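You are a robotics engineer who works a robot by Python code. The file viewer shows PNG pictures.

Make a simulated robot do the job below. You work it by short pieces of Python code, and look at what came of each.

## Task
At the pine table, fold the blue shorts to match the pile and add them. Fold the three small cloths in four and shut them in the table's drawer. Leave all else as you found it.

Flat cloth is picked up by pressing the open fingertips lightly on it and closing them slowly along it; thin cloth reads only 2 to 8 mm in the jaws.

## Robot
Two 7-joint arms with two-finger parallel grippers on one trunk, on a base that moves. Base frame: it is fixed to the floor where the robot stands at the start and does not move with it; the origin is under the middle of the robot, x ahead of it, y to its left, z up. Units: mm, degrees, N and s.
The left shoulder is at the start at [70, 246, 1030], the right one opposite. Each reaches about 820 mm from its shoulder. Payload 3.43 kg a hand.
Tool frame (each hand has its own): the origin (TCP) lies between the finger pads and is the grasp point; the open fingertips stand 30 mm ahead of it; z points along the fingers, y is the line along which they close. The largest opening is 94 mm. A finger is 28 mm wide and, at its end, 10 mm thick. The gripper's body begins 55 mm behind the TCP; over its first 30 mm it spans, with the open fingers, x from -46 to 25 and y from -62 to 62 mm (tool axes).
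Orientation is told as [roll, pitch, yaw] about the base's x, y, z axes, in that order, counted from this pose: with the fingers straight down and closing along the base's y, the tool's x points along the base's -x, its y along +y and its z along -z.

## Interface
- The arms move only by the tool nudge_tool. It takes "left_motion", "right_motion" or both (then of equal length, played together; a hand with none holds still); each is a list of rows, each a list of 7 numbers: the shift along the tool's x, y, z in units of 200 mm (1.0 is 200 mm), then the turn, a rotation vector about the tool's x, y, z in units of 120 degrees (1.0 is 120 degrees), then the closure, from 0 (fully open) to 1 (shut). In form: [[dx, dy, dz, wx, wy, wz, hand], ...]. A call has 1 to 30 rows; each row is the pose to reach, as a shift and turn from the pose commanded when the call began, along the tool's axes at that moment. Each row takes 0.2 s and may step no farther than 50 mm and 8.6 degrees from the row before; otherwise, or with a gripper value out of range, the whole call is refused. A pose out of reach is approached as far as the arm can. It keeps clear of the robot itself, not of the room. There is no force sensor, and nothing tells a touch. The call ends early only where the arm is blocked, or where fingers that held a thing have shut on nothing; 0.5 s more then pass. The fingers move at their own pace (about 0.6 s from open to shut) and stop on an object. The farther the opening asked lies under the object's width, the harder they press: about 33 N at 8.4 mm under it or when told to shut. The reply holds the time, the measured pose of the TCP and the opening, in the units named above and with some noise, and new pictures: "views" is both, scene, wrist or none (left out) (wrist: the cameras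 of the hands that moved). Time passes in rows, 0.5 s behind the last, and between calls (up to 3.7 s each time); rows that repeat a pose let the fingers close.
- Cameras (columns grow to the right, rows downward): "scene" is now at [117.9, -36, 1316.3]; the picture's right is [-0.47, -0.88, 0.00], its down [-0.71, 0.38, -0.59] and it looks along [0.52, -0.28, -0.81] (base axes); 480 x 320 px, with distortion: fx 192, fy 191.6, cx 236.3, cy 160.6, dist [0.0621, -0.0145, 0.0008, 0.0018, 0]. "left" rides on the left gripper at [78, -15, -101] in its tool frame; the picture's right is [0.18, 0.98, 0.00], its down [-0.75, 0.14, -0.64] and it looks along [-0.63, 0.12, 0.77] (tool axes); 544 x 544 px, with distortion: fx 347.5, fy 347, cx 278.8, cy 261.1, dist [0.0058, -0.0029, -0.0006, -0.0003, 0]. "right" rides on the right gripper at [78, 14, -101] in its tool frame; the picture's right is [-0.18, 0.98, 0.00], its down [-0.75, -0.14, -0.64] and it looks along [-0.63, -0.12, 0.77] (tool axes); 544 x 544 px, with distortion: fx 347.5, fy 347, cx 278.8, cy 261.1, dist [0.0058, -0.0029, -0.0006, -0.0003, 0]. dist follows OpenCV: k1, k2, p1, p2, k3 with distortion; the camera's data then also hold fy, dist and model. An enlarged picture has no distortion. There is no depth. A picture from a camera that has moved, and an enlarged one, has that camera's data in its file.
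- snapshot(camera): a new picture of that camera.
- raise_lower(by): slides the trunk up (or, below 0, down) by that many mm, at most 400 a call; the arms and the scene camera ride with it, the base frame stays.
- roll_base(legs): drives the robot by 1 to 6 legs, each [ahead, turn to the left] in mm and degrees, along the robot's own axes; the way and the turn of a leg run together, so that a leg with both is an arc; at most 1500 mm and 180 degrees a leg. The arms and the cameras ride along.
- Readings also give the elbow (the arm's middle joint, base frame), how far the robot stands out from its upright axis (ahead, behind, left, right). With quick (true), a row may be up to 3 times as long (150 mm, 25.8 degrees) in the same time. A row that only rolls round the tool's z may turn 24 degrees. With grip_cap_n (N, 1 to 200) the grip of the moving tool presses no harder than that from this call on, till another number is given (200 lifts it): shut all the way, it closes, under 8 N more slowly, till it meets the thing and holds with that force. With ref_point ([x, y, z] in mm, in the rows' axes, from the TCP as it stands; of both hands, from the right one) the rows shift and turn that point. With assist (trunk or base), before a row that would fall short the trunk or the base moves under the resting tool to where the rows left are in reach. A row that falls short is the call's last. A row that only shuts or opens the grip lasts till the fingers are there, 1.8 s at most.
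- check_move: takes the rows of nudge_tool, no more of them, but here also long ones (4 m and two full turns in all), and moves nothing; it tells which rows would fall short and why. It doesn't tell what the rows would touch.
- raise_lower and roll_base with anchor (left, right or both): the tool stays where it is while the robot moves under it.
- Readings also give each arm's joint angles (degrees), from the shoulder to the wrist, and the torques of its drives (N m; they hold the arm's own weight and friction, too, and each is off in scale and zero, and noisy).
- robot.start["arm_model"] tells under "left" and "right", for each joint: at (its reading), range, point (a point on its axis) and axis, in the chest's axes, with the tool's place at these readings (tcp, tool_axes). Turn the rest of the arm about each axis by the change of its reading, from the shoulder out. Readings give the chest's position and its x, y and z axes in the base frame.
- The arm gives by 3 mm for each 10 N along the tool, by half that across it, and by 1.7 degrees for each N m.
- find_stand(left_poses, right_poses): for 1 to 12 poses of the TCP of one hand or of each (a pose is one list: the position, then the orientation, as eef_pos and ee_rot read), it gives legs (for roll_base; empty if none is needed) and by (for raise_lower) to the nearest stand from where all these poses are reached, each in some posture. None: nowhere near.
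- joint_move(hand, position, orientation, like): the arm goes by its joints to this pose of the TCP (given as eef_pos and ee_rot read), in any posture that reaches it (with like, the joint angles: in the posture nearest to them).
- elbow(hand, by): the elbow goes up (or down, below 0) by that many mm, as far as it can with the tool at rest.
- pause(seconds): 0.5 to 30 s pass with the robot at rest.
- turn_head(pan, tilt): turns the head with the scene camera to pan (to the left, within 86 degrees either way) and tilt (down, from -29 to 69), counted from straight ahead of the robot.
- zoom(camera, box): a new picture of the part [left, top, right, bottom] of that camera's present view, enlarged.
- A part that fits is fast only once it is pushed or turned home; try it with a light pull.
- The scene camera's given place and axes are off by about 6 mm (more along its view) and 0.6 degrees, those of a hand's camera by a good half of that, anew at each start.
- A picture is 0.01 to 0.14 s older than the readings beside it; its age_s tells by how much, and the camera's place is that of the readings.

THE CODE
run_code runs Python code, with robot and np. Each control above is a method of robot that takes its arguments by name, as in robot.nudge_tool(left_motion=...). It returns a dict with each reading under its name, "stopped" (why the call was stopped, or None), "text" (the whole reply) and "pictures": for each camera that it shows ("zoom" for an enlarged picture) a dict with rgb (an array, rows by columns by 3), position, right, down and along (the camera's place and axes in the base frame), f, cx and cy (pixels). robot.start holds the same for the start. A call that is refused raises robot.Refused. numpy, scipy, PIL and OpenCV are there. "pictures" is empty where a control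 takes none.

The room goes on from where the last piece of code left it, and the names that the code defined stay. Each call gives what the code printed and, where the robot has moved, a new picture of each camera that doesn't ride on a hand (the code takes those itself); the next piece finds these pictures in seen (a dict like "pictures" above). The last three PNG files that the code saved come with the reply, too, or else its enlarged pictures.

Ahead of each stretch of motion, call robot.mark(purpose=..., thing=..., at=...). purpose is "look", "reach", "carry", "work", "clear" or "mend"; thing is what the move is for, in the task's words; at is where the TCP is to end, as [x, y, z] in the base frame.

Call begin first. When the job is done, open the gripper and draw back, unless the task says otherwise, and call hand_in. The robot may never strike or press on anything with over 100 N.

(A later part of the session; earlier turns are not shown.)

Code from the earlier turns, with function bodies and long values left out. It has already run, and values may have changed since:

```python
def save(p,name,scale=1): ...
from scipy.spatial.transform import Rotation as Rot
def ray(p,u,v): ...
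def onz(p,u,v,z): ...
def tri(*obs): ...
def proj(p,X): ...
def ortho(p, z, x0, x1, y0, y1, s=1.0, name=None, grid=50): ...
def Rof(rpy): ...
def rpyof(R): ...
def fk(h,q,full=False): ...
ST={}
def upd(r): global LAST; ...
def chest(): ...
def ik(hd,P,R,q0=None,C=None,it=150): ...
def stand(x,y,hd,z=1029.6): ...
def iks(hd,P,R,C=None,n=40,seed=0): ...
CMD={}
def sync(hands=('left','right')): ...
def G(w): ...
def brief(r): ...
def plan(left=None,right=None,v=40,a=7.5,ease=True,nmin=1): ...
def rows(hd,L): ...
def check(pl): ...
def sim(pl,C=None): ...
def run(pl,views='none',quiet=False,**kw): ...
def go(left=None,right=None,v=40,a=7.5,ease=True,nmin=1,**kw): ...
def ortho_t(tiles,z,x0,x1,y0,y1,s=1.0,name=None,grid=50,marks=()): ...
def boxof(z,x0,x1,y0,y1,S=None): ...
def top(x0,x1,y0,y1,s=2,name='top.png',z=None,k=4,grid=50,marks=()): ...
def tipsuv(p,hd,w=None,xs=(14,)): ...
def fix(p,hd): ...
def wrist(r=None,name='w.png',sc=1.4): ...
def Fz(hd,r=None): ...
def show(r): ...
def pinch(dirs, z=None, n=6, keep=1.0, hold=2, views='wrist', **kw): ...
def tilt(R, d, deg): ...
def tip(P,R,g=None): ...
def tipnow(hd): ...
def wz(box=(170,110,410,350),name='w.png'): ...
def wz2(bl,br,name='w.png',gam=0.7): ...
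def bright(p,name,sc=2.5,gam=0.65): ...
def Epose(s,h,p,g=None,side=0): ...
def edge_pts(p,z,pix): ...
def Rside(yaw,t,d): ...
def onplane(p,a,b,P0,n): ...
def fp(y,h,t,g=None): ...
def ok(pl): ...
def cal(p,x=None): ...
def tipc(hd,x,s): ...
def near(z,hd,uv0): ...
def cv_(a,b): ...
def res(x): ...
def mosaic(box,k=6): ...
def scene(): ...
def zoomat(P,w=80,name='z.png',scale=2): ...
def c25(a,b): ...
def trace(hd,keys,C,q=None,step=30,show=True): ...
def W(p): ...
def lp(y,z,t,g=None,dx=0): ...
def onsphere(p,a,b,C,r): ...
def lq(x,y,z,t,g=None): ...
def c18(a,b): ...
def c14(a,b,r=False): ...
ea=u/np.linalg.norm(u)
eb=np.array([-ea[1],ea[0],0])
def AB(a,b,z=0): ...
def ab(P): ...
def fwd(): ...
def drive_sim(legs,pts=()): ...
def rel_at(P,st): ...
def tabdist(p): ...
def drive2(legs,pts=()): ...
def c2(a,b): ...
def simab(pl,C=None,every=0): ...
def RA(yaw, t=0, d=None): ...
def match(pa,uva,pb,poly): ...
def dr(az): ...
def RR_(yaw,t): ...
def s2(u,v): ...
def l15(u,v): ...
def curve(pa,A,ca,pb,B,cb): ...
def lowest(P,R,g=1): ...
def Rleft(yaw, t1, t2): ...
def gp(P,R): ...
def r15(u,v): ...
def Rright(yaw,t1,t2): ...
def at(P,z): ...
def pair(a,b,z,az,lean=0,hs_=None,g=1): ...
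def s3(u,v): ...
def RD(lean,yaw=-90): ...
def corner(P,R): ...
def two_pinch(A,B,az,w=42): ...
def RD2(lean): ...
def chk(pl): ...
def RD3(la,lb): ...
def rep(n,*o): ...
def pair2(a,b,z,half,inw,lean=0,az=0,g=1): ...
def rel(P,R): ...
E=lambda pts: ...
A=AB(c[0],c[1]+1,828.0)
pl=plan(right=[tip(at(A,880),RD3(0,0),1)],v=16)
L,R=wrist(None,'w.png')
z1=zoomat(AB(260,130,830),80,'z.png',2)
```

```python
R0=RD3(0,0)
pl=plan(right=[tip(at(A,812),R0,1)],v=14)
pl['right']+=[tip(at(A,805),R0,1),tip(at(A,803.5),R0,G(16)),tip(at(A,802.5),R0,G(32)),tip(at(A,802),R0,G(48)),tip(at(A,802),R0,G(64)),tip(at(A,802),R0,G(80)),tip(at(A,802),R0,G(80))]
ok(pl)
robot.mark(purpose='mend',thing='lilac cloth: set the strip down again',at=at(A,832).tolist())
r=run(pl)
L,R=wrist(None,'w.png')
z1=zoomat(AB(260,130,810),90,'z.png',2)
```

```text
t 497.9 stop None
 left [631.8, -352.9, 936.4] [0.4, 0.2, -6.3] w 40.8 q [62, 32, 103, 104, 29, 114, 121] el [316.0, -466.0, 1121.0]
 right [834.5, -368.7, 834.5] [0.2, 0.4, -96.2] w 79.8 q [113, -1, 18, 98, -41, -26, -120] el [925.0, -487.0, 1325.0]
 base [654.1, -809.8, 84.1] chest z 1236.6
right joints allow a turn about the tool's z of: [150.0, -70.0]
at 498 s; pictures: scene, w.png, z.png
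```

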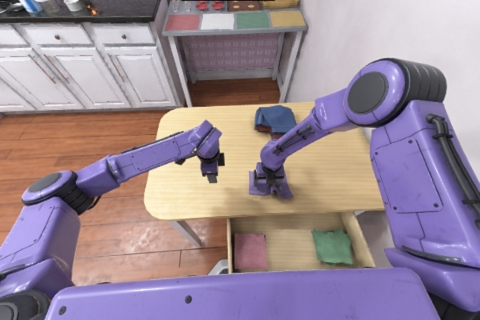

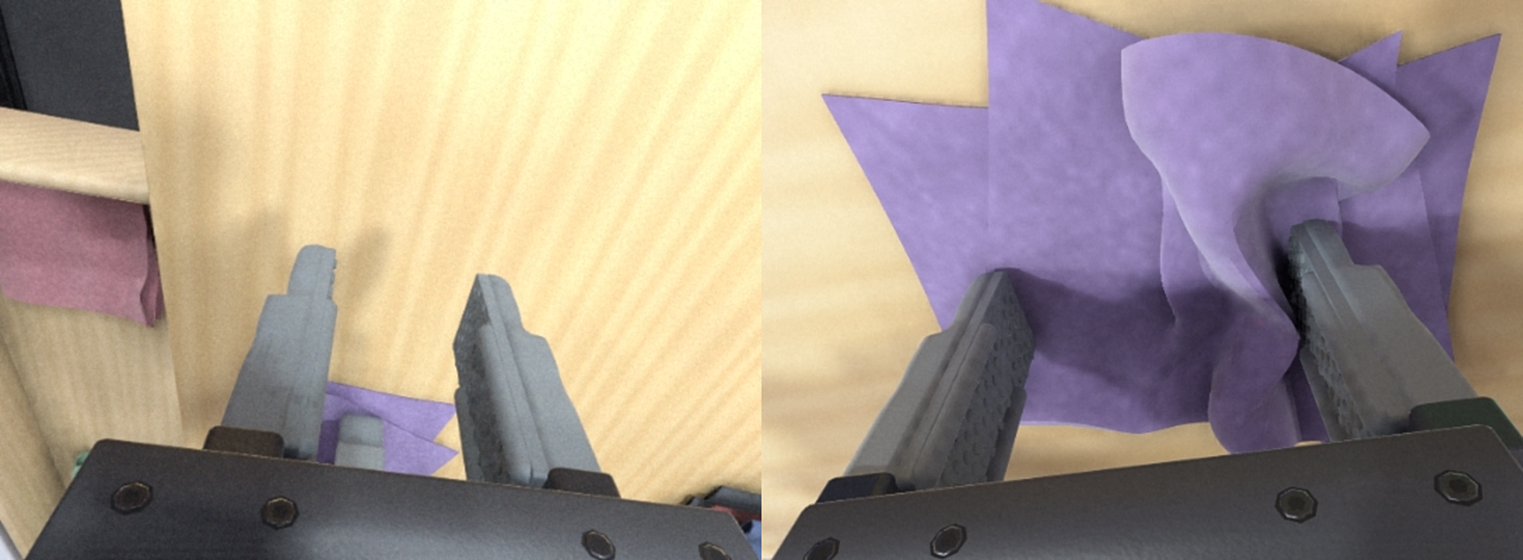

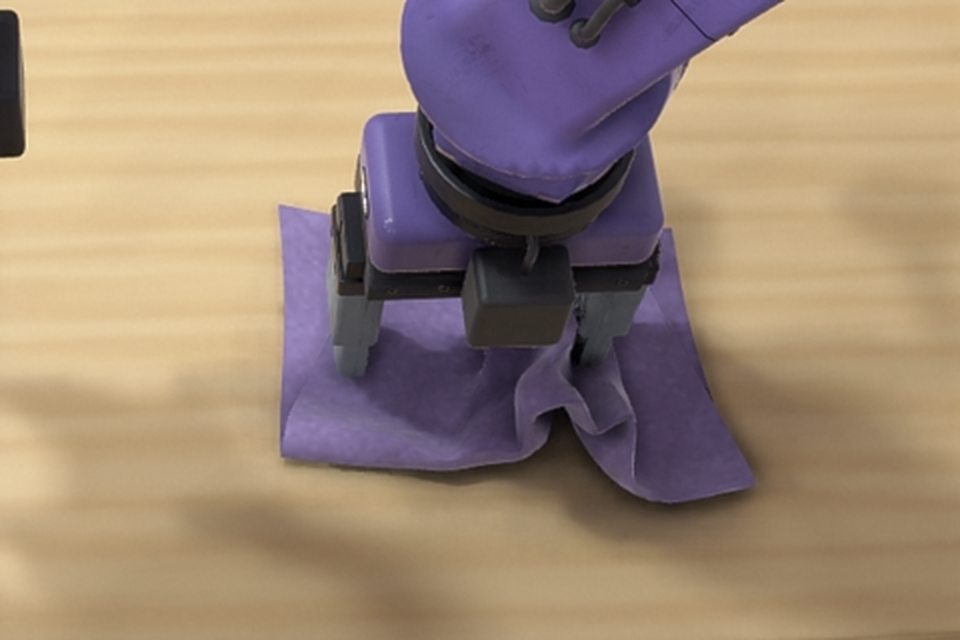

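```python
print([ab(onz(z1,*s2(u,v),804)).round() for u,v in((281,457),(279,205),(753,487),(672,228),(708,395),(635,420))],[ab(onz(R,*c14(u,v,True),804)).round() for u,v in((821,94),(987,2),(1402,30),(1501,33),(1440,300))])
SL=AB(200,108,831.4);SR=AB(334,92,831.4);Rl=RA(0);Rr=RA(270)
PR=CMD['right'][0]
pl=plan(left=[tip(AB(75,118,900),Rl,G(36)),(at(SL-25*ea,885),Rl,G(24)),(at(SL,846),Rl,G(22))],right=[(at(PR,884),Rr,G(76)),(at(SR-8*ea,888),Rr,G(8)),(at(SR,846),Rr,G(6))],v=[24,30,20])
for h,P,R_,w_ in(('left',SL,Rl,22),('right',SR,Rr,6)): pl[h]+=[(at(P,836),R_,G(w_)),(P,R_,G(w_))]
simab(pl);ok(pl)
robot.mark(purpose='mend',thing='lilac cloth: pull the strip straight',at=SR.tolist())
r=run(pl)
```

```text
[array([178.,  81., 804.]), array([186., 189., 804.]), array([351.,  60., 804.]), array([342., 170., 804.]), array([342.,  97., 804.]), array([312.,  89., 804.])] [array([184., 194., 804.]), array([231., 203., 804.]), array([320., 180., 804.]), array([342., 175., 804.]), array([341., 104., 804.])]
left end q [ 54.   2.  98.  73.  22. 103. 129.] worst 0.2 elbow ab [-250.  -25. 1068.] [-105.   -9. 1119.] max dq 5.0
right end q [ 117.    7.    9.  108.  -49.  -17. -126.] worst 0.3 elbow ab [ 362.  -14. 1335.] [ 411.   13. 1385.] max dq 4.0
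t 501.6 stop None
 left [780.1, -380.0, 833.2] [0.0, -0.1, -6.3] w 20.8 q [54, 2, 97, 74, 22, 102, 129] el [462.0, -478.0, 1070.0]
 right [911.0, -410.1, 832.9] [0.0, 0.1, -96.0] w 5.7 q [117, 7, 10, 109, -49, -17, -125] el [966.0, -499.0, 1342.0]
 base [654.1, -809.8, 84.1] chest z 1236.6
left joints allow a turn about the tool's z of: [320.0, -70.0]
right joints allow a turn about the tool's z of: [260.0, -70.0]
at 502 s; pictures: scene
```

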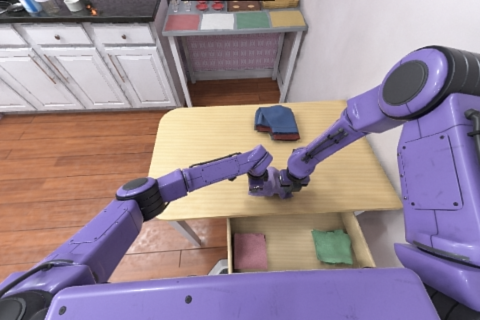

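```python
pl=plan(left=[(SL-47*ea-12*eb,Rl,G(22))],right=[(SR+41*ea+6*eb,Rr,G(6))],v=10);ok(pl)
r=run(pl)
L,R=wrist(None,'w.png')
z1=zoomat(AB(260,130,810),110,'z.png',2)
```

```text
t 503.3 stop None
 left [732.6, -387.5, 833.2] [0.1, -0.2, -6.2] w 20.8 q [53, 12, 97, 86, 22, 103, 130] el [411.0, -477.0, 1066.0]
 right [951.0, -408.4, 833.1] [-0.2, 0.1, -96.0] w 6.0 q [117, 14, 8, 108, -51, -19, -130] el [1003.0, -509.0, 1339.0]
 base [654.1, -809.8, 84.1] chest z 1236.5
left joints allow a turn about the tool's z of: [320.0, -80.0]
right joints allow a turn about the tool's z of: [330.0, -60.0]
at 503 s; pictures: scene, w.png, z.png
```

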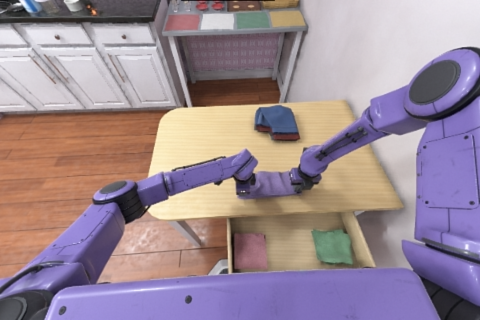

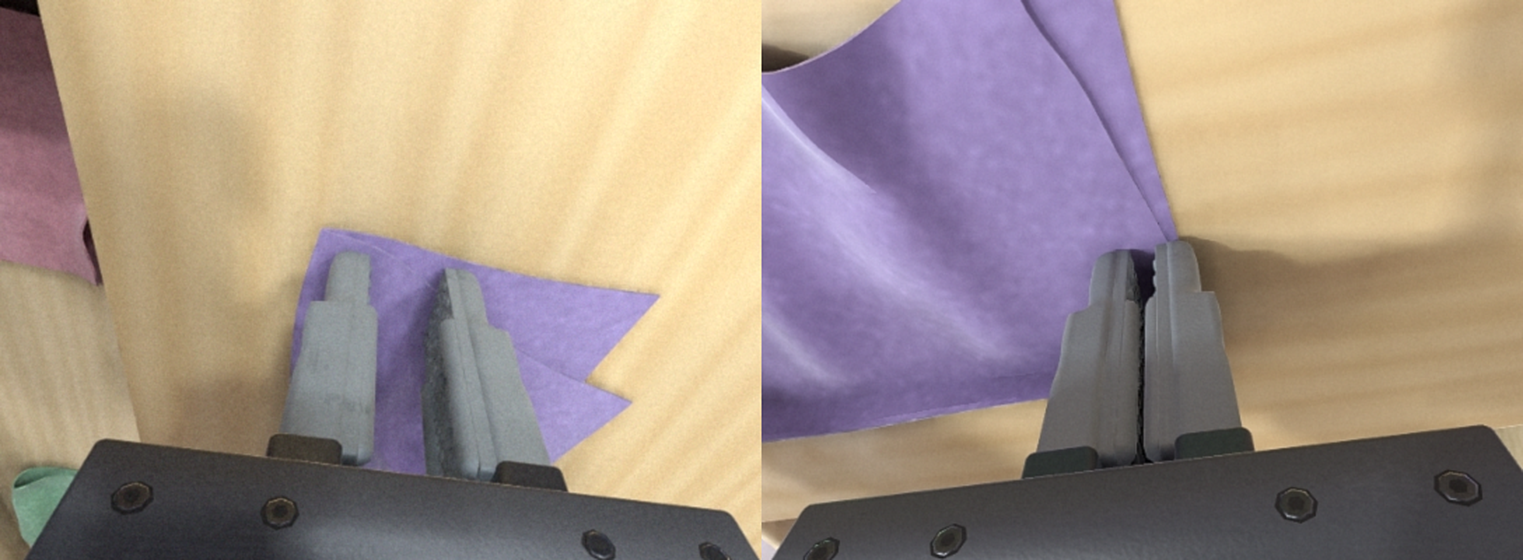

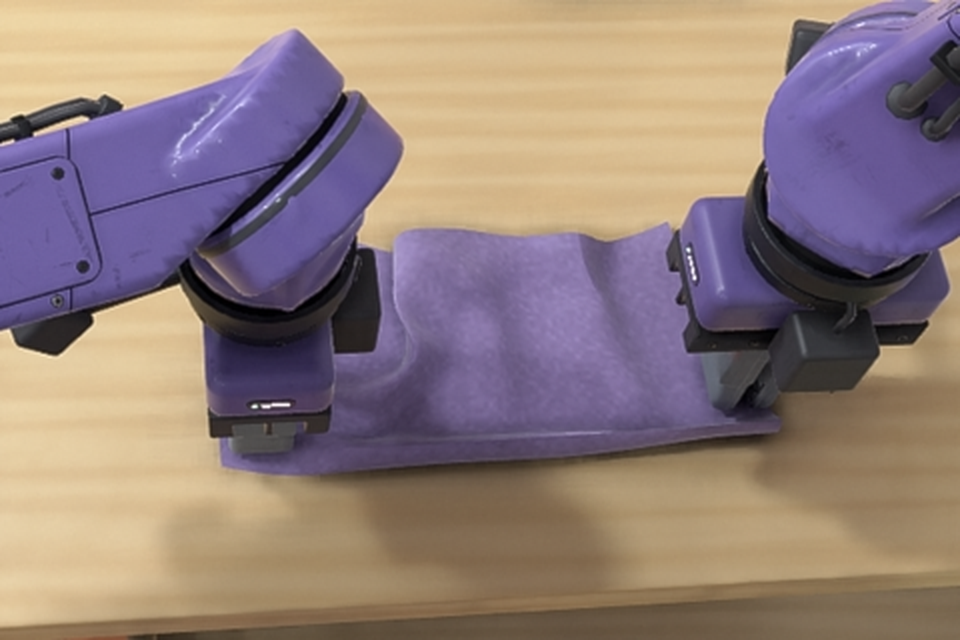

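```python
print('top-left',ab(onz(L,*c14(631,403),804)).round(),'low-left',ab(onz(L,*c14(660,295),803)).round(),'near-left',ab(onz(L,*c14(322,229),804)).round(),'top edge',ab(onz(L,*c14(520,347),804)).round())
print('pleat',[ab(onz(z1,*s2(u,v),812)).round() for u,v in((397,238),(396,290),(412,345))],'top-right',ab(onz(z1,*s2(668,222),808)).round(),'near-right',ab(onz(z1,*s2(780,425),804)).round())
print('R',[ab(onz(R,*c14(u,v,True),804)).round() for u,v in((1023,2),(1115,2))])
```

```text
top-left [181. 187. 804.] low-left [137. 174. 803.] near-left [133.  70. 804.] top edge [163. 138. 804.]
pleat [array([223., 176., 812.]), array([220., 148., 812.]), array([224., 119., 812.])] top-right [357. 179. 808.] near-right [388.  73. 804.]
R [array([358., 174., 804.]), array([378., 170., 804.])]
at 503 s; pictures: none, as the robot has not moved
```

```python
PL=CMD['left'][0];S=AB(193,160,832.0);g=G(8)
pl={'left':[(at(PL,842),Rl,G(20)),(at(PL*0.6+S*0.4,850),Rl,G(14)),(at(PL*0.1+S*0.9,848),Rl,g),(at(S,838),Rl,g),(S,Rl,g)]}
D=-47*ea-6*eb
pl['left']+=[(S+D*f,Rl,g) for f in(0.05,0.25,0.5,0.75,0.95,1)]
ok(pl)
robot.mark(purpose='mend',thing='lilac cloth: smooth the top layer',at=(S+D).tolist())
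r=run(pl)
L,R=wrist(None,'w.png')
z1=zoomat(AB(260,130,810),110,'z.png',2)
```

```text
t 506.0 stop None
 left [731.7, -328.4, 833.9] [0.1, 0.1, -6.2] w 7.5 q [55, 8, 100, 72, 24, 101, 121] el [431.9, -471.0, 1075.0]
 right [951.8, -408.5, 833.1] [-0.1, 0.1, -96.0] w 6.0 q [117, 14, 8, 108, -51, -18, -130] el [1003.0, -509.0, 1340.0]
 base [654.1, -809.8, 84.1] chest z 1236.3
left joints allow a turn about the tool's z of: [310.0, -80.0]
at 506 s; pictures: scene, w.png, z.png
```

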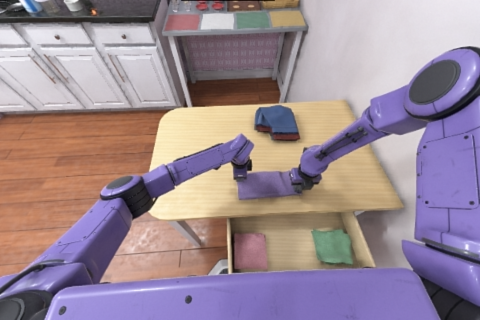

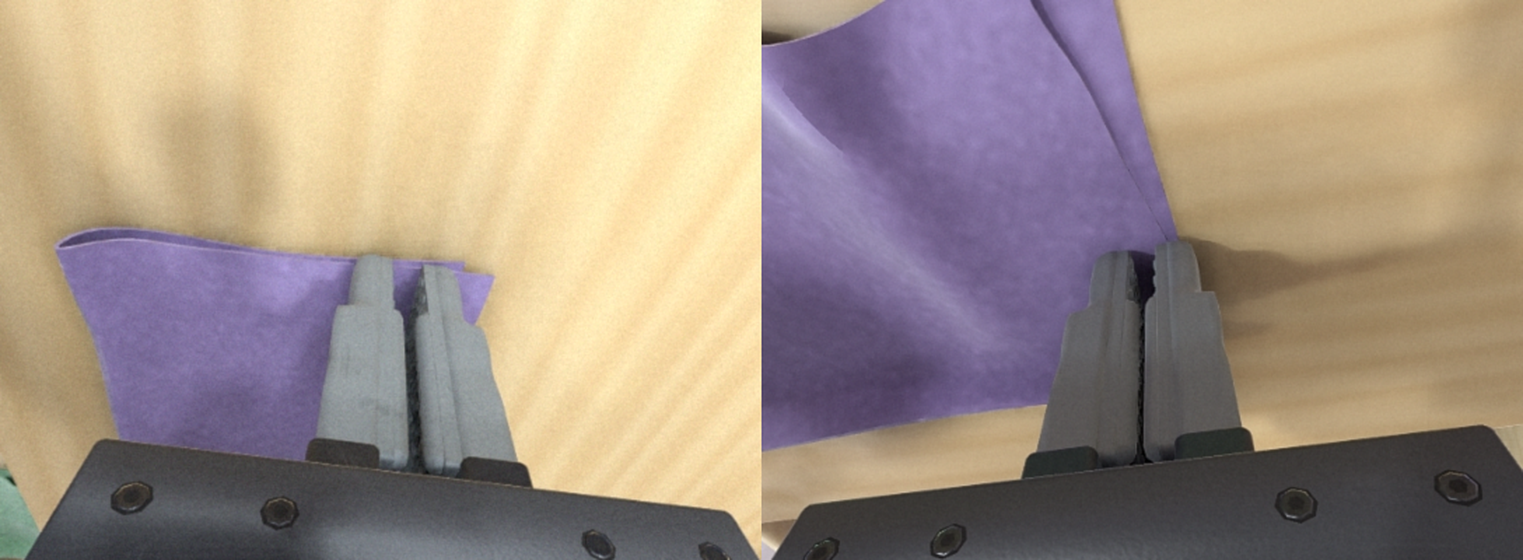

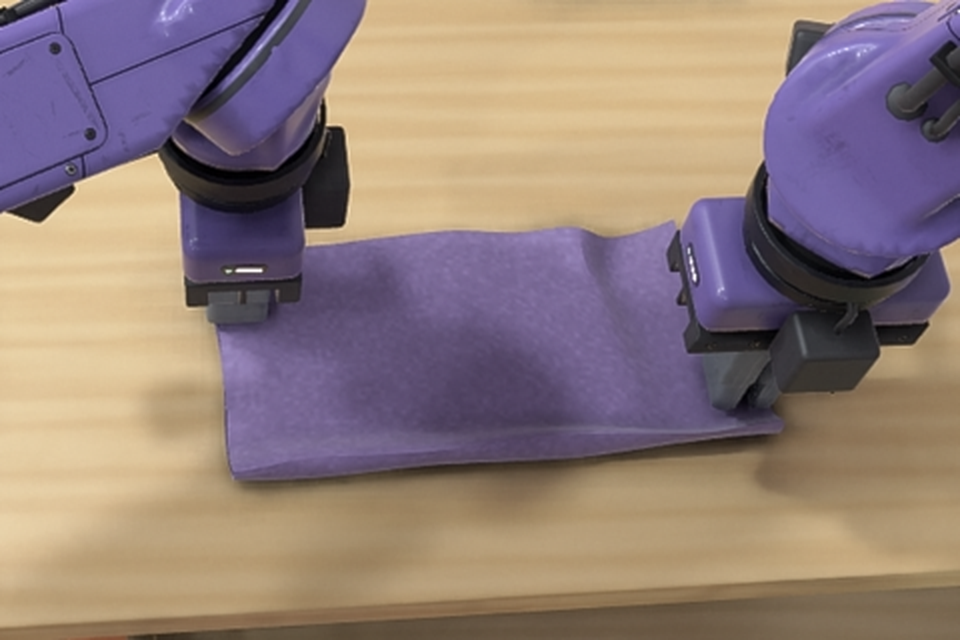

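```python
K=[onz(z1,*s2(233,478),806),onz(z1,*s2(781,430),805),onz(z1,*s2(500,464),808),onz(z1,*s2(480,230),806),onz(L,*c14(494,276),804)]
print([ab(k).round() for k in K])
A=AB(260,121,828.0);Rr=Rot.from_rotvec(np.radians(-0.2)*eb).as_matrix()@RA(271)
PL=CMD['left'][0];PR=CMD['right'][0]
pl=plan(left=[(at(PL,850),Rl,G(10)),tip(AB(75,130,880),Rl,G(30)),tip(AB(45,120,905),Rl,G(42))],right=[(at(PR,852),Rr,G(10)),(at(A+12*ea,868),Rr,G(58)),(at(A,845),Rr,G(58))],v=[16,34,18])
pl['right']+=[(at(A,835),Rr,G(58)),(A,Rr,G(58)),(A,Rr,G(58))];pl['left']+=[pl['left'][-1]]*3
ok(pl)
robot.mark(purpose='reach',thing='lilac cloth: middle of the strip',at=A.tolist())
r=run(pl,quiet=True);print(r['right_eef_pos'],r['right_ee_rot'])
robot.mark(purpose='work',thing='lilac cloth: second fold',at=A.tolist())
r=pinch({'right':ea},keep=0,n=8,hold=2)
L,R=wrist(None,'w.png')
z1=zoomat(AB(260,130,810),90,'z.png',2)
```

```text
[array([138.,  61., 806.]), array([388.,  71., 805.]), array([258.,  60., 808.]), array([266., 181., 806.]), array([132., 180., 804.])]
[839.8, -373.0, 831.9] [0.0, 0.1, -94.9]
t 517.5 stop None
 left [627.2, -353.0, 937.0] [0.3, 0.3, -6.3] w 42.6 q [62, 33, 103, 105, 29, 114, 121] el [312.0, -467.0, 1122.0]
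 right [839.5, -373.3, 832.0] [0.2, 0.4, -94.8] w 8.3 q [113, 0, 17, 99, -42, -25, -122] el [927.0, -488.0, 1325.0]
 base [654.1, -809.8, 84.1] chest z 1236.4
right joints allow a turn about the tool's z of: [160.0, -70.0]
at 518 s; pictures: scene, w.png, z.png
```

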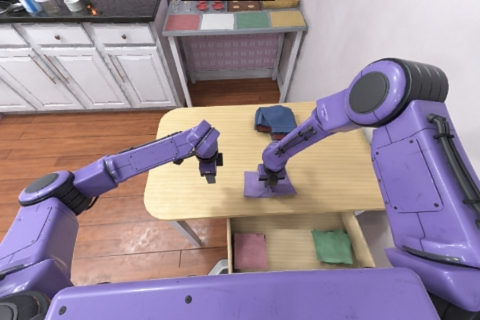

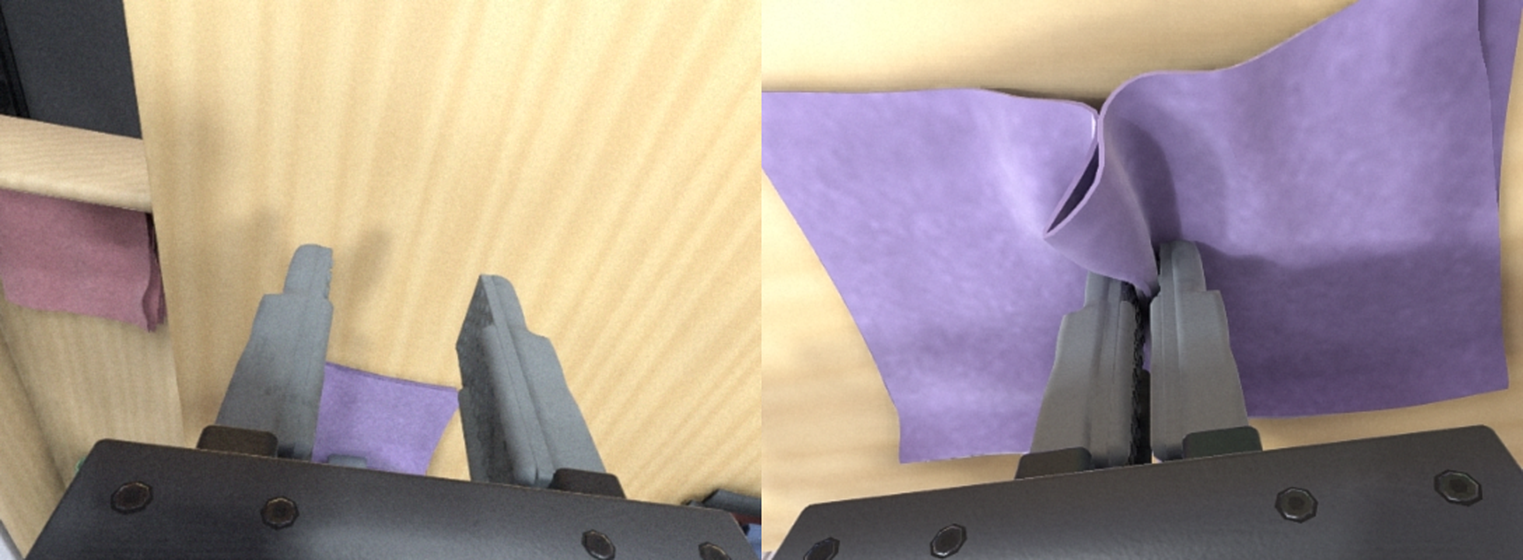

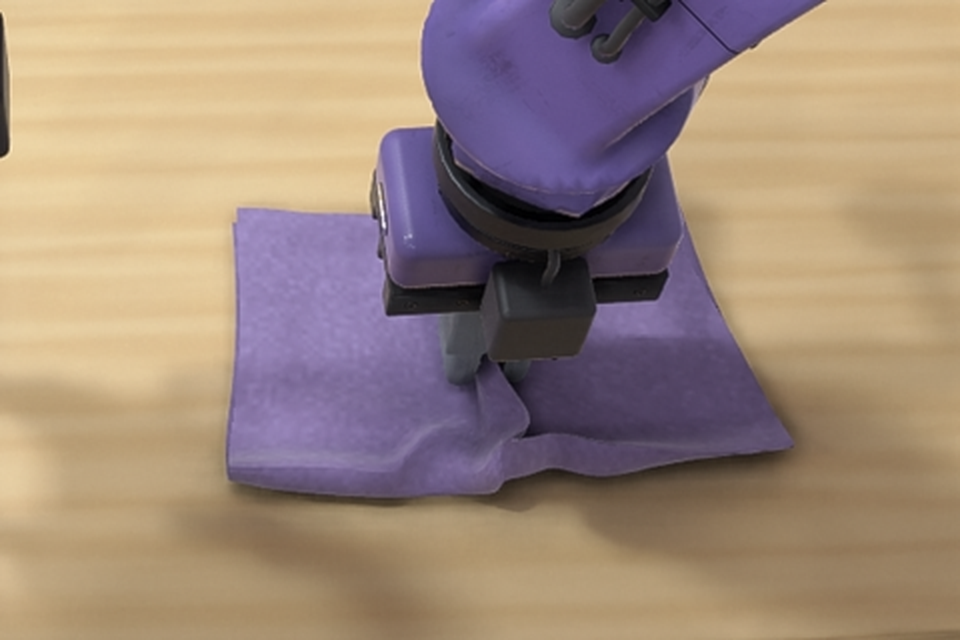

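```python
pl=plan(right=[tip(at(A,884),RD3(0,0),1)],v=18);ok(pl)
robot.mark(purpose='carry',thing='lilac cloth into the drawer',at=AB(288,-110,728).tolist())
r=run(pl)
L,R=wrist(None,'w.png')
z1=zoomat(AB(260,130,830),80,'z.png',2)
```

```text
t 519.2 stop None
 left [627.4, -352.2, 936.7] [0.3, 0.3, -6.3] w 42.6 q [62, 33, 103, 105, 29, 114, 121] el [312.0, -467.0, 1122.0]
 right [840.2, -374.0, 914.9] [0.2, 0.0, -95.9] w 4.2 q [127, 5, 21, 108, -36, -34, -121] el [951.0, -519.0, 1387.0]
 base [654.1, -809.8, 84.1] chest z 1236.3
right joints allow a turn about the tool's z of: [140.0, -80.0]
at 519 s; pictures: scene, w.png, z.png
```

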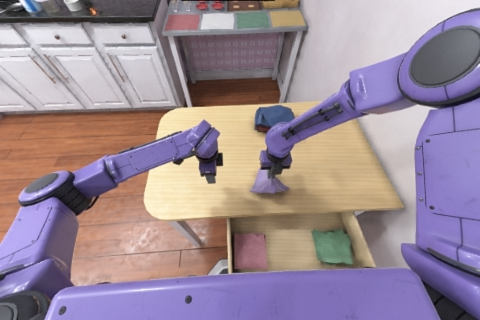

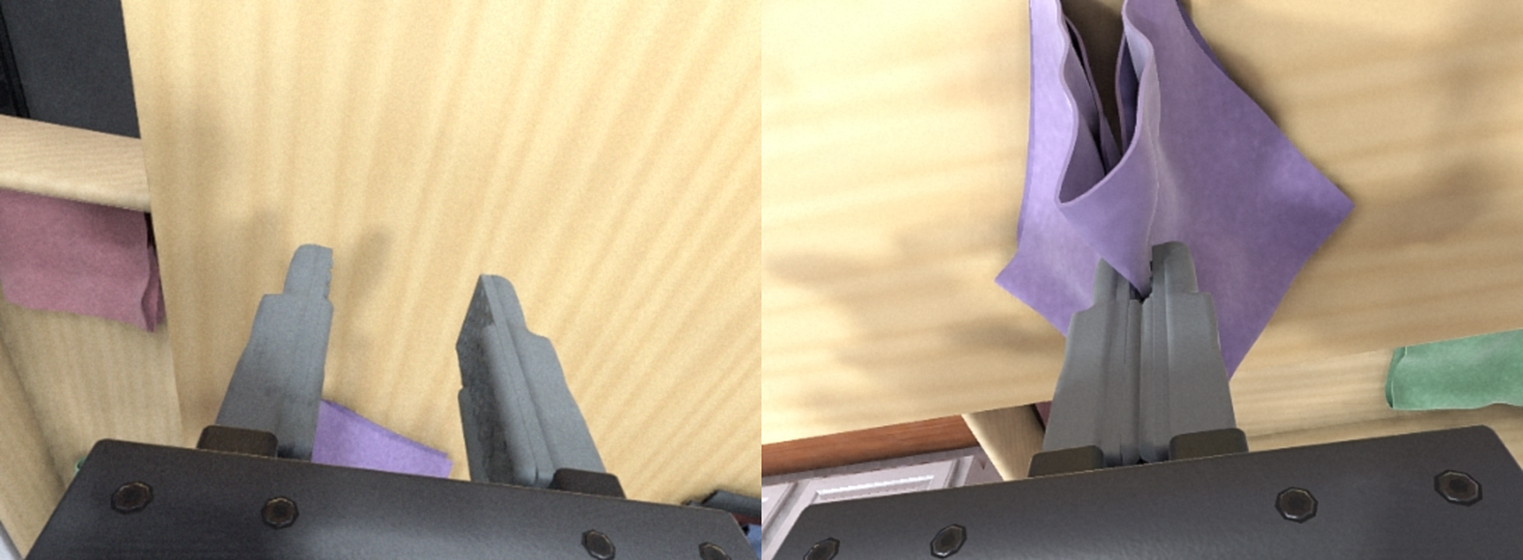

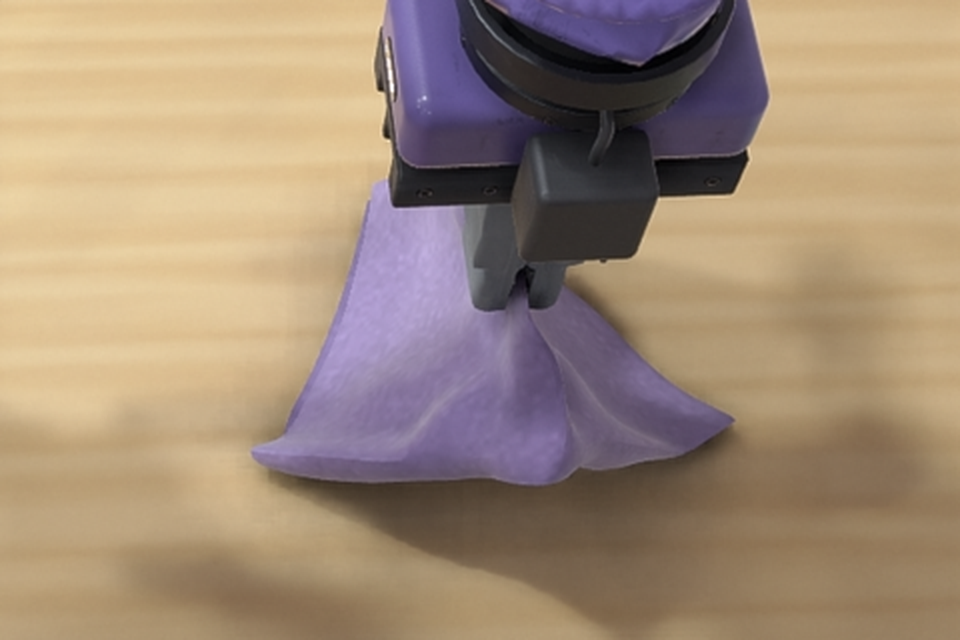

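```python
pl=plan(right=[tip(AB(265,110,940),RD3(0,4),1)],v=40,ease=False);ok(pl)
r=run(pl)
L,R=wrist(None,'w.png')
z1=zoomat(AB(265,100,890),80,'z.png',2)
```

```text
t 520.3 stop None
 left [627.5, -352.0, 936.4] [0.3, 0.3, -6.3] w 42.6 q [62, 33, 103, 105, 29, 114, 121] el [313.0, -467.0, 1122.0]
 right [844.2, -383.6, 970.8] [-0.2, -3.7, -96.1] w 4.2 q [134, 12, 25, 111, -29, -46, -122] el [980.0, -546.0, 1415.0]
 base [654.1, -809.8, 84.1] chest z 1236.3
right joints allow a turn about the tool's z of: [130.0, -80.0]
at 522 s; pictures: scene, w.png, z.png
```

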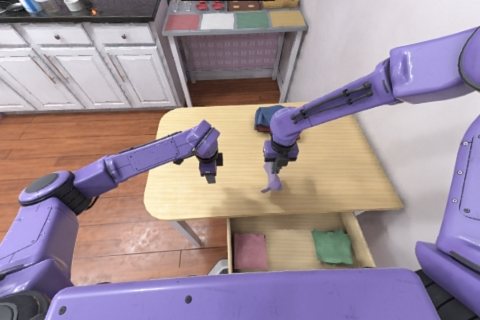

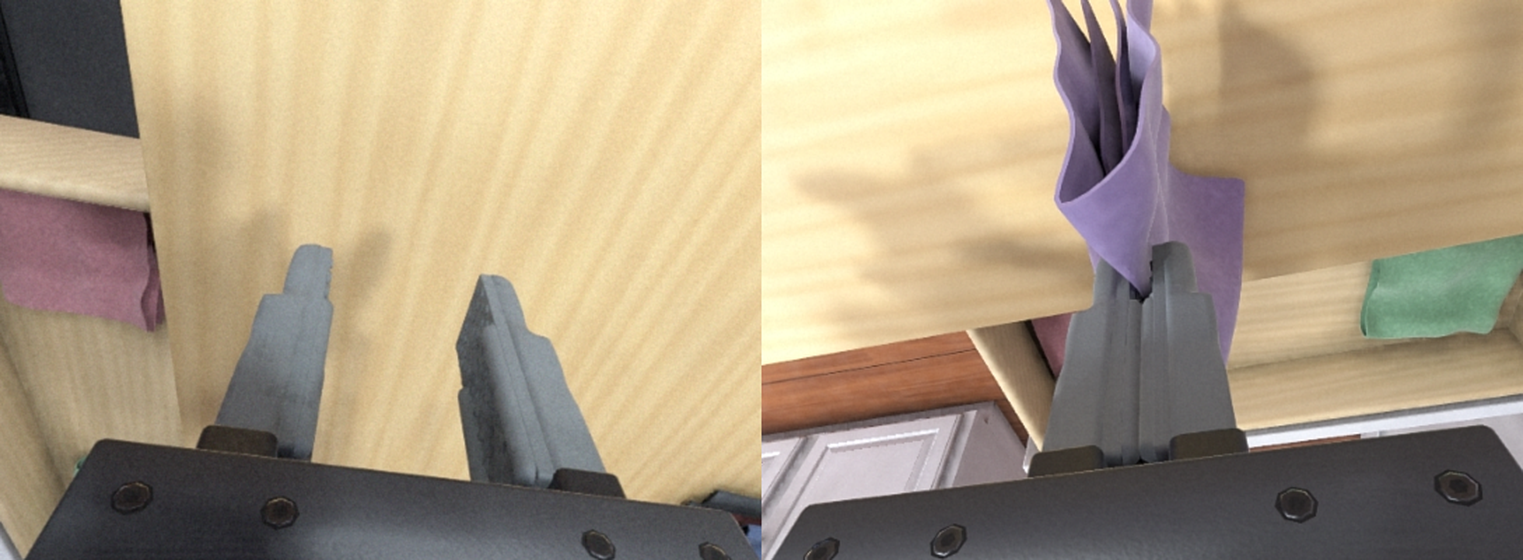

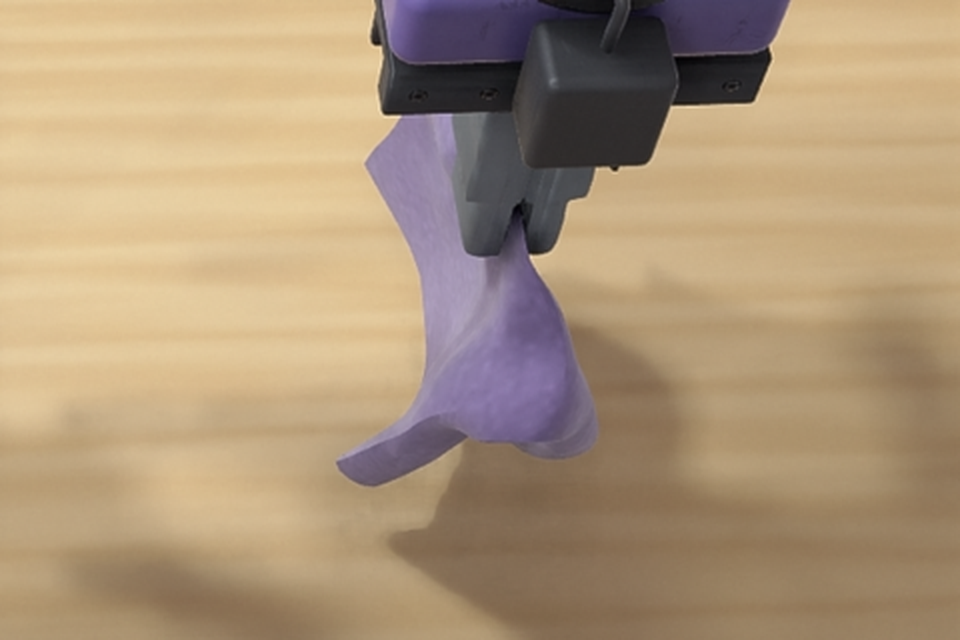

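```python
T=tipnow('right');print(ab(T).round())
for rr in (105,115,125): print(rr,'Lnear',ab(onsphere(z1,*s2(337,462),T,rr)[1]).round(),'Lfar',ab(onsphere(z1,*s2(365,163),T,rr)[1]).round(),'Rnear',ab(onsphere(R,*c14(1245,180,True),T,rr)[1]).round())
for uv in ((597,430),(560,458),(520,448)): rep('Rnear?',(z1,*s2(*uv)),(R,*c14(1245,180,True)))
Pz=wz2((160,220,400,400),(150,0,390,240),'w.png')
```

```text
[264. 110. 941.]
105 Lnear [220.  71. 853.] Lfar [241. 174. 862.] Rnear [306.  96. 845.]
115 Lnear [222.  78. 838.] Lfar [243. 180. 852.] Rnear [306.  91. 836.]
125 Lnear [225.  84. 825.] Lfar [244. 185. 843.] Rnear [308.  87. 826.]
Rnear? [308.  88. 829.] [1.1, 1.1] dist 122
Rnear? [304.  84. 817.] [4.9, 4.9] dist 133
Rnear? [297.  87. 820.] [11.3, 11.3] dist 127
at 522 s; pictures: w.png
```

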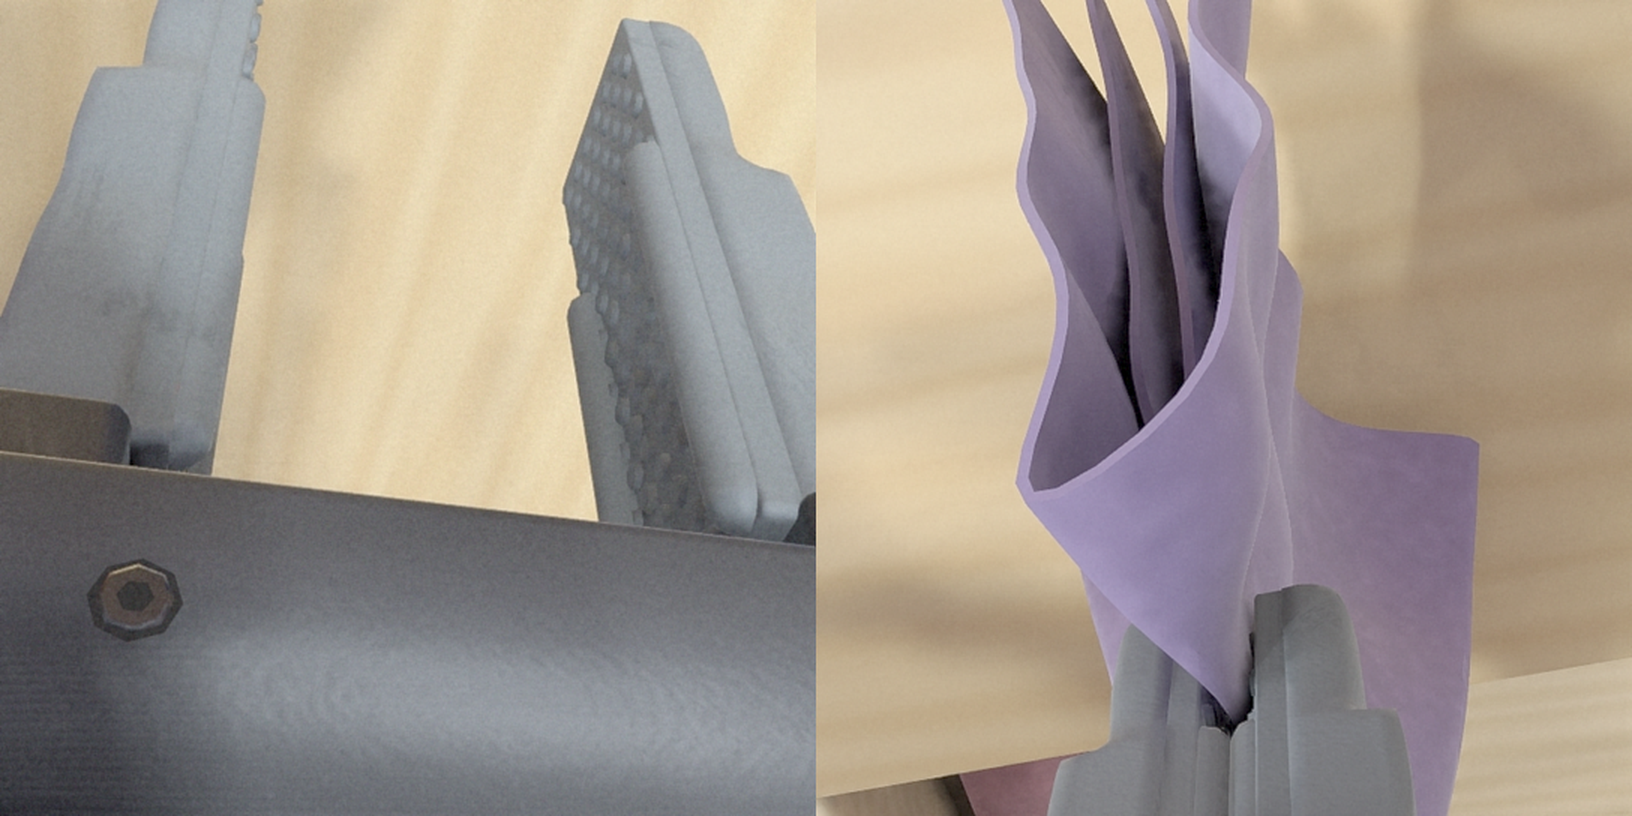

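```python
def RD4(la,lb,yaw=278): return tilt(tilt(RA(yaw),dr(yaw-270),la),-dr(yaw-180),lb)
w1=[tip(AB(262,-35,938),RD4(2,12,273),1),tip(AB(252,-100,880),RD4(2,14,276),1),tip(AB(246,-120,812),RD4(0,6),1)]
w2=[tip(AB(256,-120,792),RD4(-2,4),1),tip(AB(310,-116,780),RD4(-9,2),1),tip(AB(352,-113,745),RD4(-17,0),1),tip(AB(380,-110,716),RD4(-22,0),1),tip(AB(398,-109,700),RD4(-25,0),1)]
pl=plan(right=w1+w2,v=[38,30,26,14,16,18,18,14]);simab(pl);chk(pl)
P,R_,_=w2[-1];print([ab(P+R_@np.array([x,y,z])).round() for x,y,z in((0,62,-55),(90,30,-91),(90,0,-91),(110,30,-116))],lowest(*w2[-1]))
```

```text
right end q [  88.    4.  -19.  113.  -85.   54. -146.] worst 24.3 elbow ab [ 244.  -60. 1197.] [ 415.   31. 1447.] max dq 38.0
24 every row is in reach
[array([489., -96., 751.]), array([463.,  -9., 797.]), array([436., -13., 810.]), array([471.,  12., 820.])] {'tip': 695.8, 'fing': 723.3, 'body': 750.8, 'cam': 789.4}
at 522 s; pictures: scene
```

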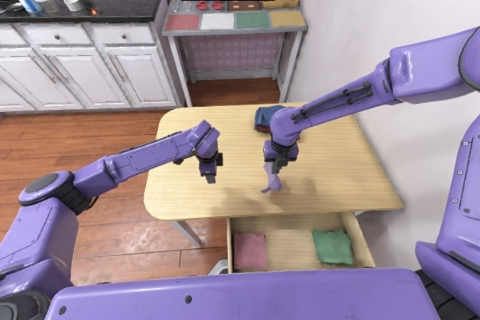

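```python
w1=[tip(AB(262,-35,938),RD4(2,12,270),1),tip(AB(252,-100,880),RD4(2,14,270),1),tip(AB(246,-117,812),RD4(0,6,270),1)]
w2=[tip(AB(256,-117,792),RD4(-2,4,270),1),tip(AB(310,-115,780),RD4(-9,2,270),1),tip(AB(352,-113,745),RD4(-17,0,270),1),tip(AB(380,-112,716),RD4(-21,0,270),1),tip(AB(398,-112,700),RD4(-23,0,270),1)]
pl=plan(right=w1+w2,v=[38,30,26,14,16,18,18,14]);chk(pl)
q=np.array(ST['right_joint angles'])
for P,R_,g in pl['right']:
    q,e,pts=ik('right',P,R_,q,None,it=40);print(q.round(),round(e,1),ab(pts[3]).round())
P,R_,_=w2[-1];print([ab(P+R_@np.array([x,y,z])).round() for x,y,z in((0,62,-55),(90,30,-91),(110,30,-116))])
```

```text
24 every row is in reach
[ 135.   12.   24.  115.  -29.  -45. -121.] 0.0 [ 415.  -40. 1421.]
[ 138.   11.   24.  122.  -30.  -43. -119.] 0.0 [ 412.  -50. 1432.]
[ 140.   10.   25.  128.  -30.  -41. -117.] 0.0 [ 408.  -57. 1441.]
[ 142.    9.   25.  132.  -30.  -39. -115.] 0.0 [ 403.  -61. 1445.]
[ 142.    8.   26.  136.  -31.  -36. -114.] 0.0 [ 393.  -61. 1447.]
[ 140.    3.   26.  138.  -34.  -29. -112.] 0.0 [ 371.  -52. 1440.]
[ 136.   -3.   26.  138.  -37.  -22. -110.] 0.0 [ 342.  -39. 1424.]
[ 133.  -10.   24.  138.  -40.  -12. -108.] 0.0 [ 303.  -36. 1410.]
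[ 131.  -22.   23.  137.  -43.    1. -107.] 0.0 [ 248.  -44. 1390.]
[ 127.  -23.   21.  136.  -11.   10. -140.] 17.3 [ 245.  -33. 1371.]
[ 122.  -23.   19.  136.   -0.   15. -156.] 8.3 [ 246.  -22. 1350.]
[ 118.  -23.   17.  136.   -5.   20. -157.] 3.2 [ 247.  -15. 1336.]
[ 116.  -21.   13.  136.  -11.   24. -157.] 0.0 [ 257.   -7. 1327.]
[ 114.  -18.    9.  137.  -19.   28. -156.] 0.0 [ 273.    2. 1321.]
[ 112.  -15.    5.  138.  -28.   32. -154.] 0.0 [ 288.    9. 1314.]
[ 110.  -13.    1.  137.  -36.   36. -153.] 0.0 [ 300.   15. 1305.]
[ 107.  -12.   -4.  136.  -44.   41. -151.] 0.0 [ 310.   20. 1290.]
[ 103.  -11.   -8.  133.  -52.   46. -150.] 0.0 [ 318.   25. 1270.]
[  99.   -8.  -11.  130.  -58.   50. -150.] 0.0 [ 332.   28. 1252.]
[  96.   -5.  -13.  127.  -63.   52. -150.] 0.0 [ 351.   30. 1237.]
[  93.   -2.  -15.  123.  -68.   53. -149.] 0.0 [ 368.   31. 1223.]
[  91.    1.  -16.  120.  -72.   54. -148.] 0.0 [ 382.   29. 1211.]
[  89.    4.  -17.  117.  -76.   55. -147.] 0.0 [ 394.   28. 1201.]
[  88.    5.  -17.  116.  -77.   55. -147.] 0.2 [ 399.   26. 1197.]
[array([ 488., -112.,  754.]), array([473., -22., 800.]), array([483.,  -2., 823.])]
at 522 s; pictures: scene
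```

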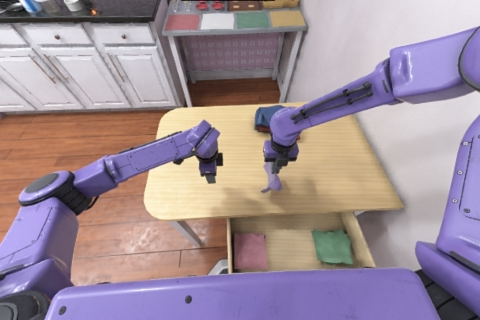

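```python
pl=plan(right=w1,v=[36,28,24]);ok(pl)
robot.mark(purpose='carry',thing='lilac cloth into the drawer',at=w2[-1][0].tolist())
r=run(pl)
L,R=wrist(None,'w.png')
z1=zoomat(AB(280,-110,730),120,'z.png',2)
```

```text
t 525.1 stop None
 left [627.2, -352.1, 936.6] [0.3, 0.3, -6.3] w 42.6 q [62, 33, 103, 105, 29, 114, 121] el [313.0, -467.0, 1121.0]
 right [801.3, -606.0, 841.7] [-0.2, -5.9, -96.0] w 4.2 q [114, -1, 25, 136, -114, -28, -34] el [918.0, -489.0, 1331.0]
 base [654.1, -809.8, 84.1] chest z 1235.6
right joints allow a turn about the tool's z of: [220.0, -90.0]
at 526 s; pictures: scene, w.png, z.png
```

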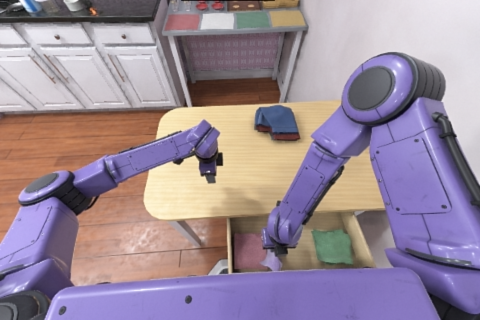

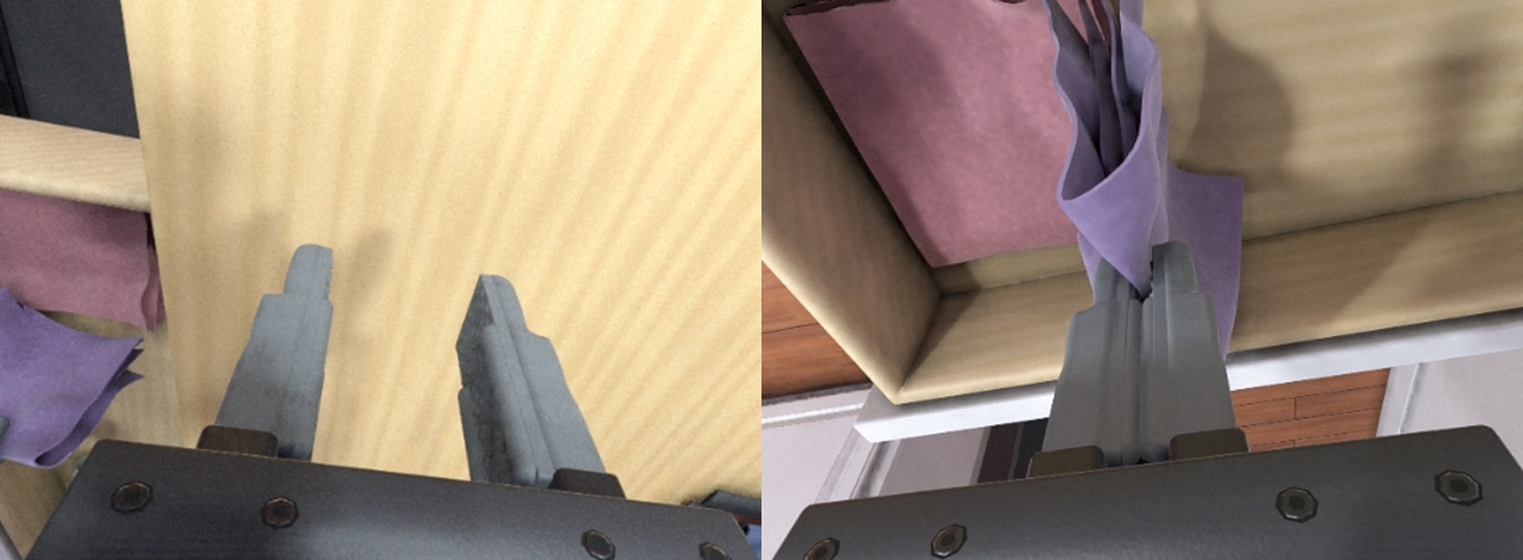

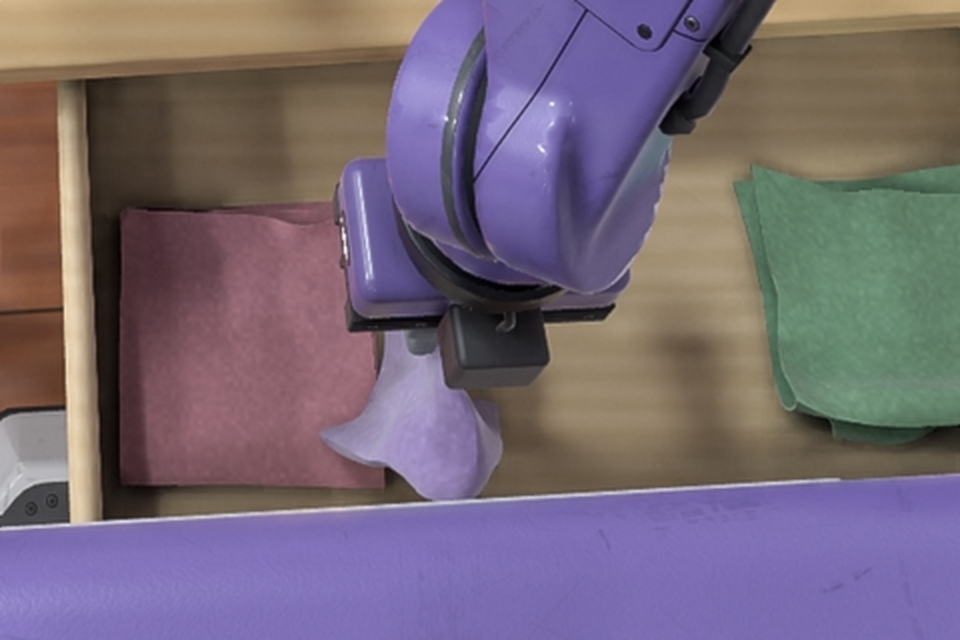

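```python
w2=[tip(AB(254,-114,792),RD4(-2,4,270),1),tip(AB(312,-112,779),RD4(-9,2,270),1),tip(AB(354,-111,745),RD4(-17,0,270),1),tip(AB(382,-110,716),RD4(-21,0,270),1),tip(AB(400,-110,700),RD4(-23,0,270),1)]
pl=plan(right=w2,v=[12,15,17,17,14]);simab(pl);ok(pl)
robot.mark(purpose='work',thing='lilac cloth: lay it in four in the drawer',at=w2[-1][0].tolist())
r=run(pl)
L,R=wrist(None,'w.png')
z1=zoomat(AB(330,-110,690),110,'z.png',2)
```

```text
right end q [  90.   64.   14.  116. -142.   -7.  -96.] worst 0.2 elbow ab [ 355. -131. 1207.] [ 627.   23. 1323.] max dq 11.0
t 529.8 stop None
 left [627.5, -352.1, 936.5] [0.3, 0.3, -6.3] w 42.6 q [62, 32, 103, 104, 29, 114, 121] el [313.0, -467.0, 1122.0]
 right [966.4, -618.7, 728.2] [-22.9, 0.3, -95.9] w 4.2 q [90, 63, 13, 116, -156, -7, -80] el [1176.0, -653.0, 1209.0]
 base [654.1, -809.8, 84.1] chest z 1236.8
right joints allow a turn about the tool's z of: [310.0, -100.0]
at 530 s; pictures: scene, w.png, z.png
```

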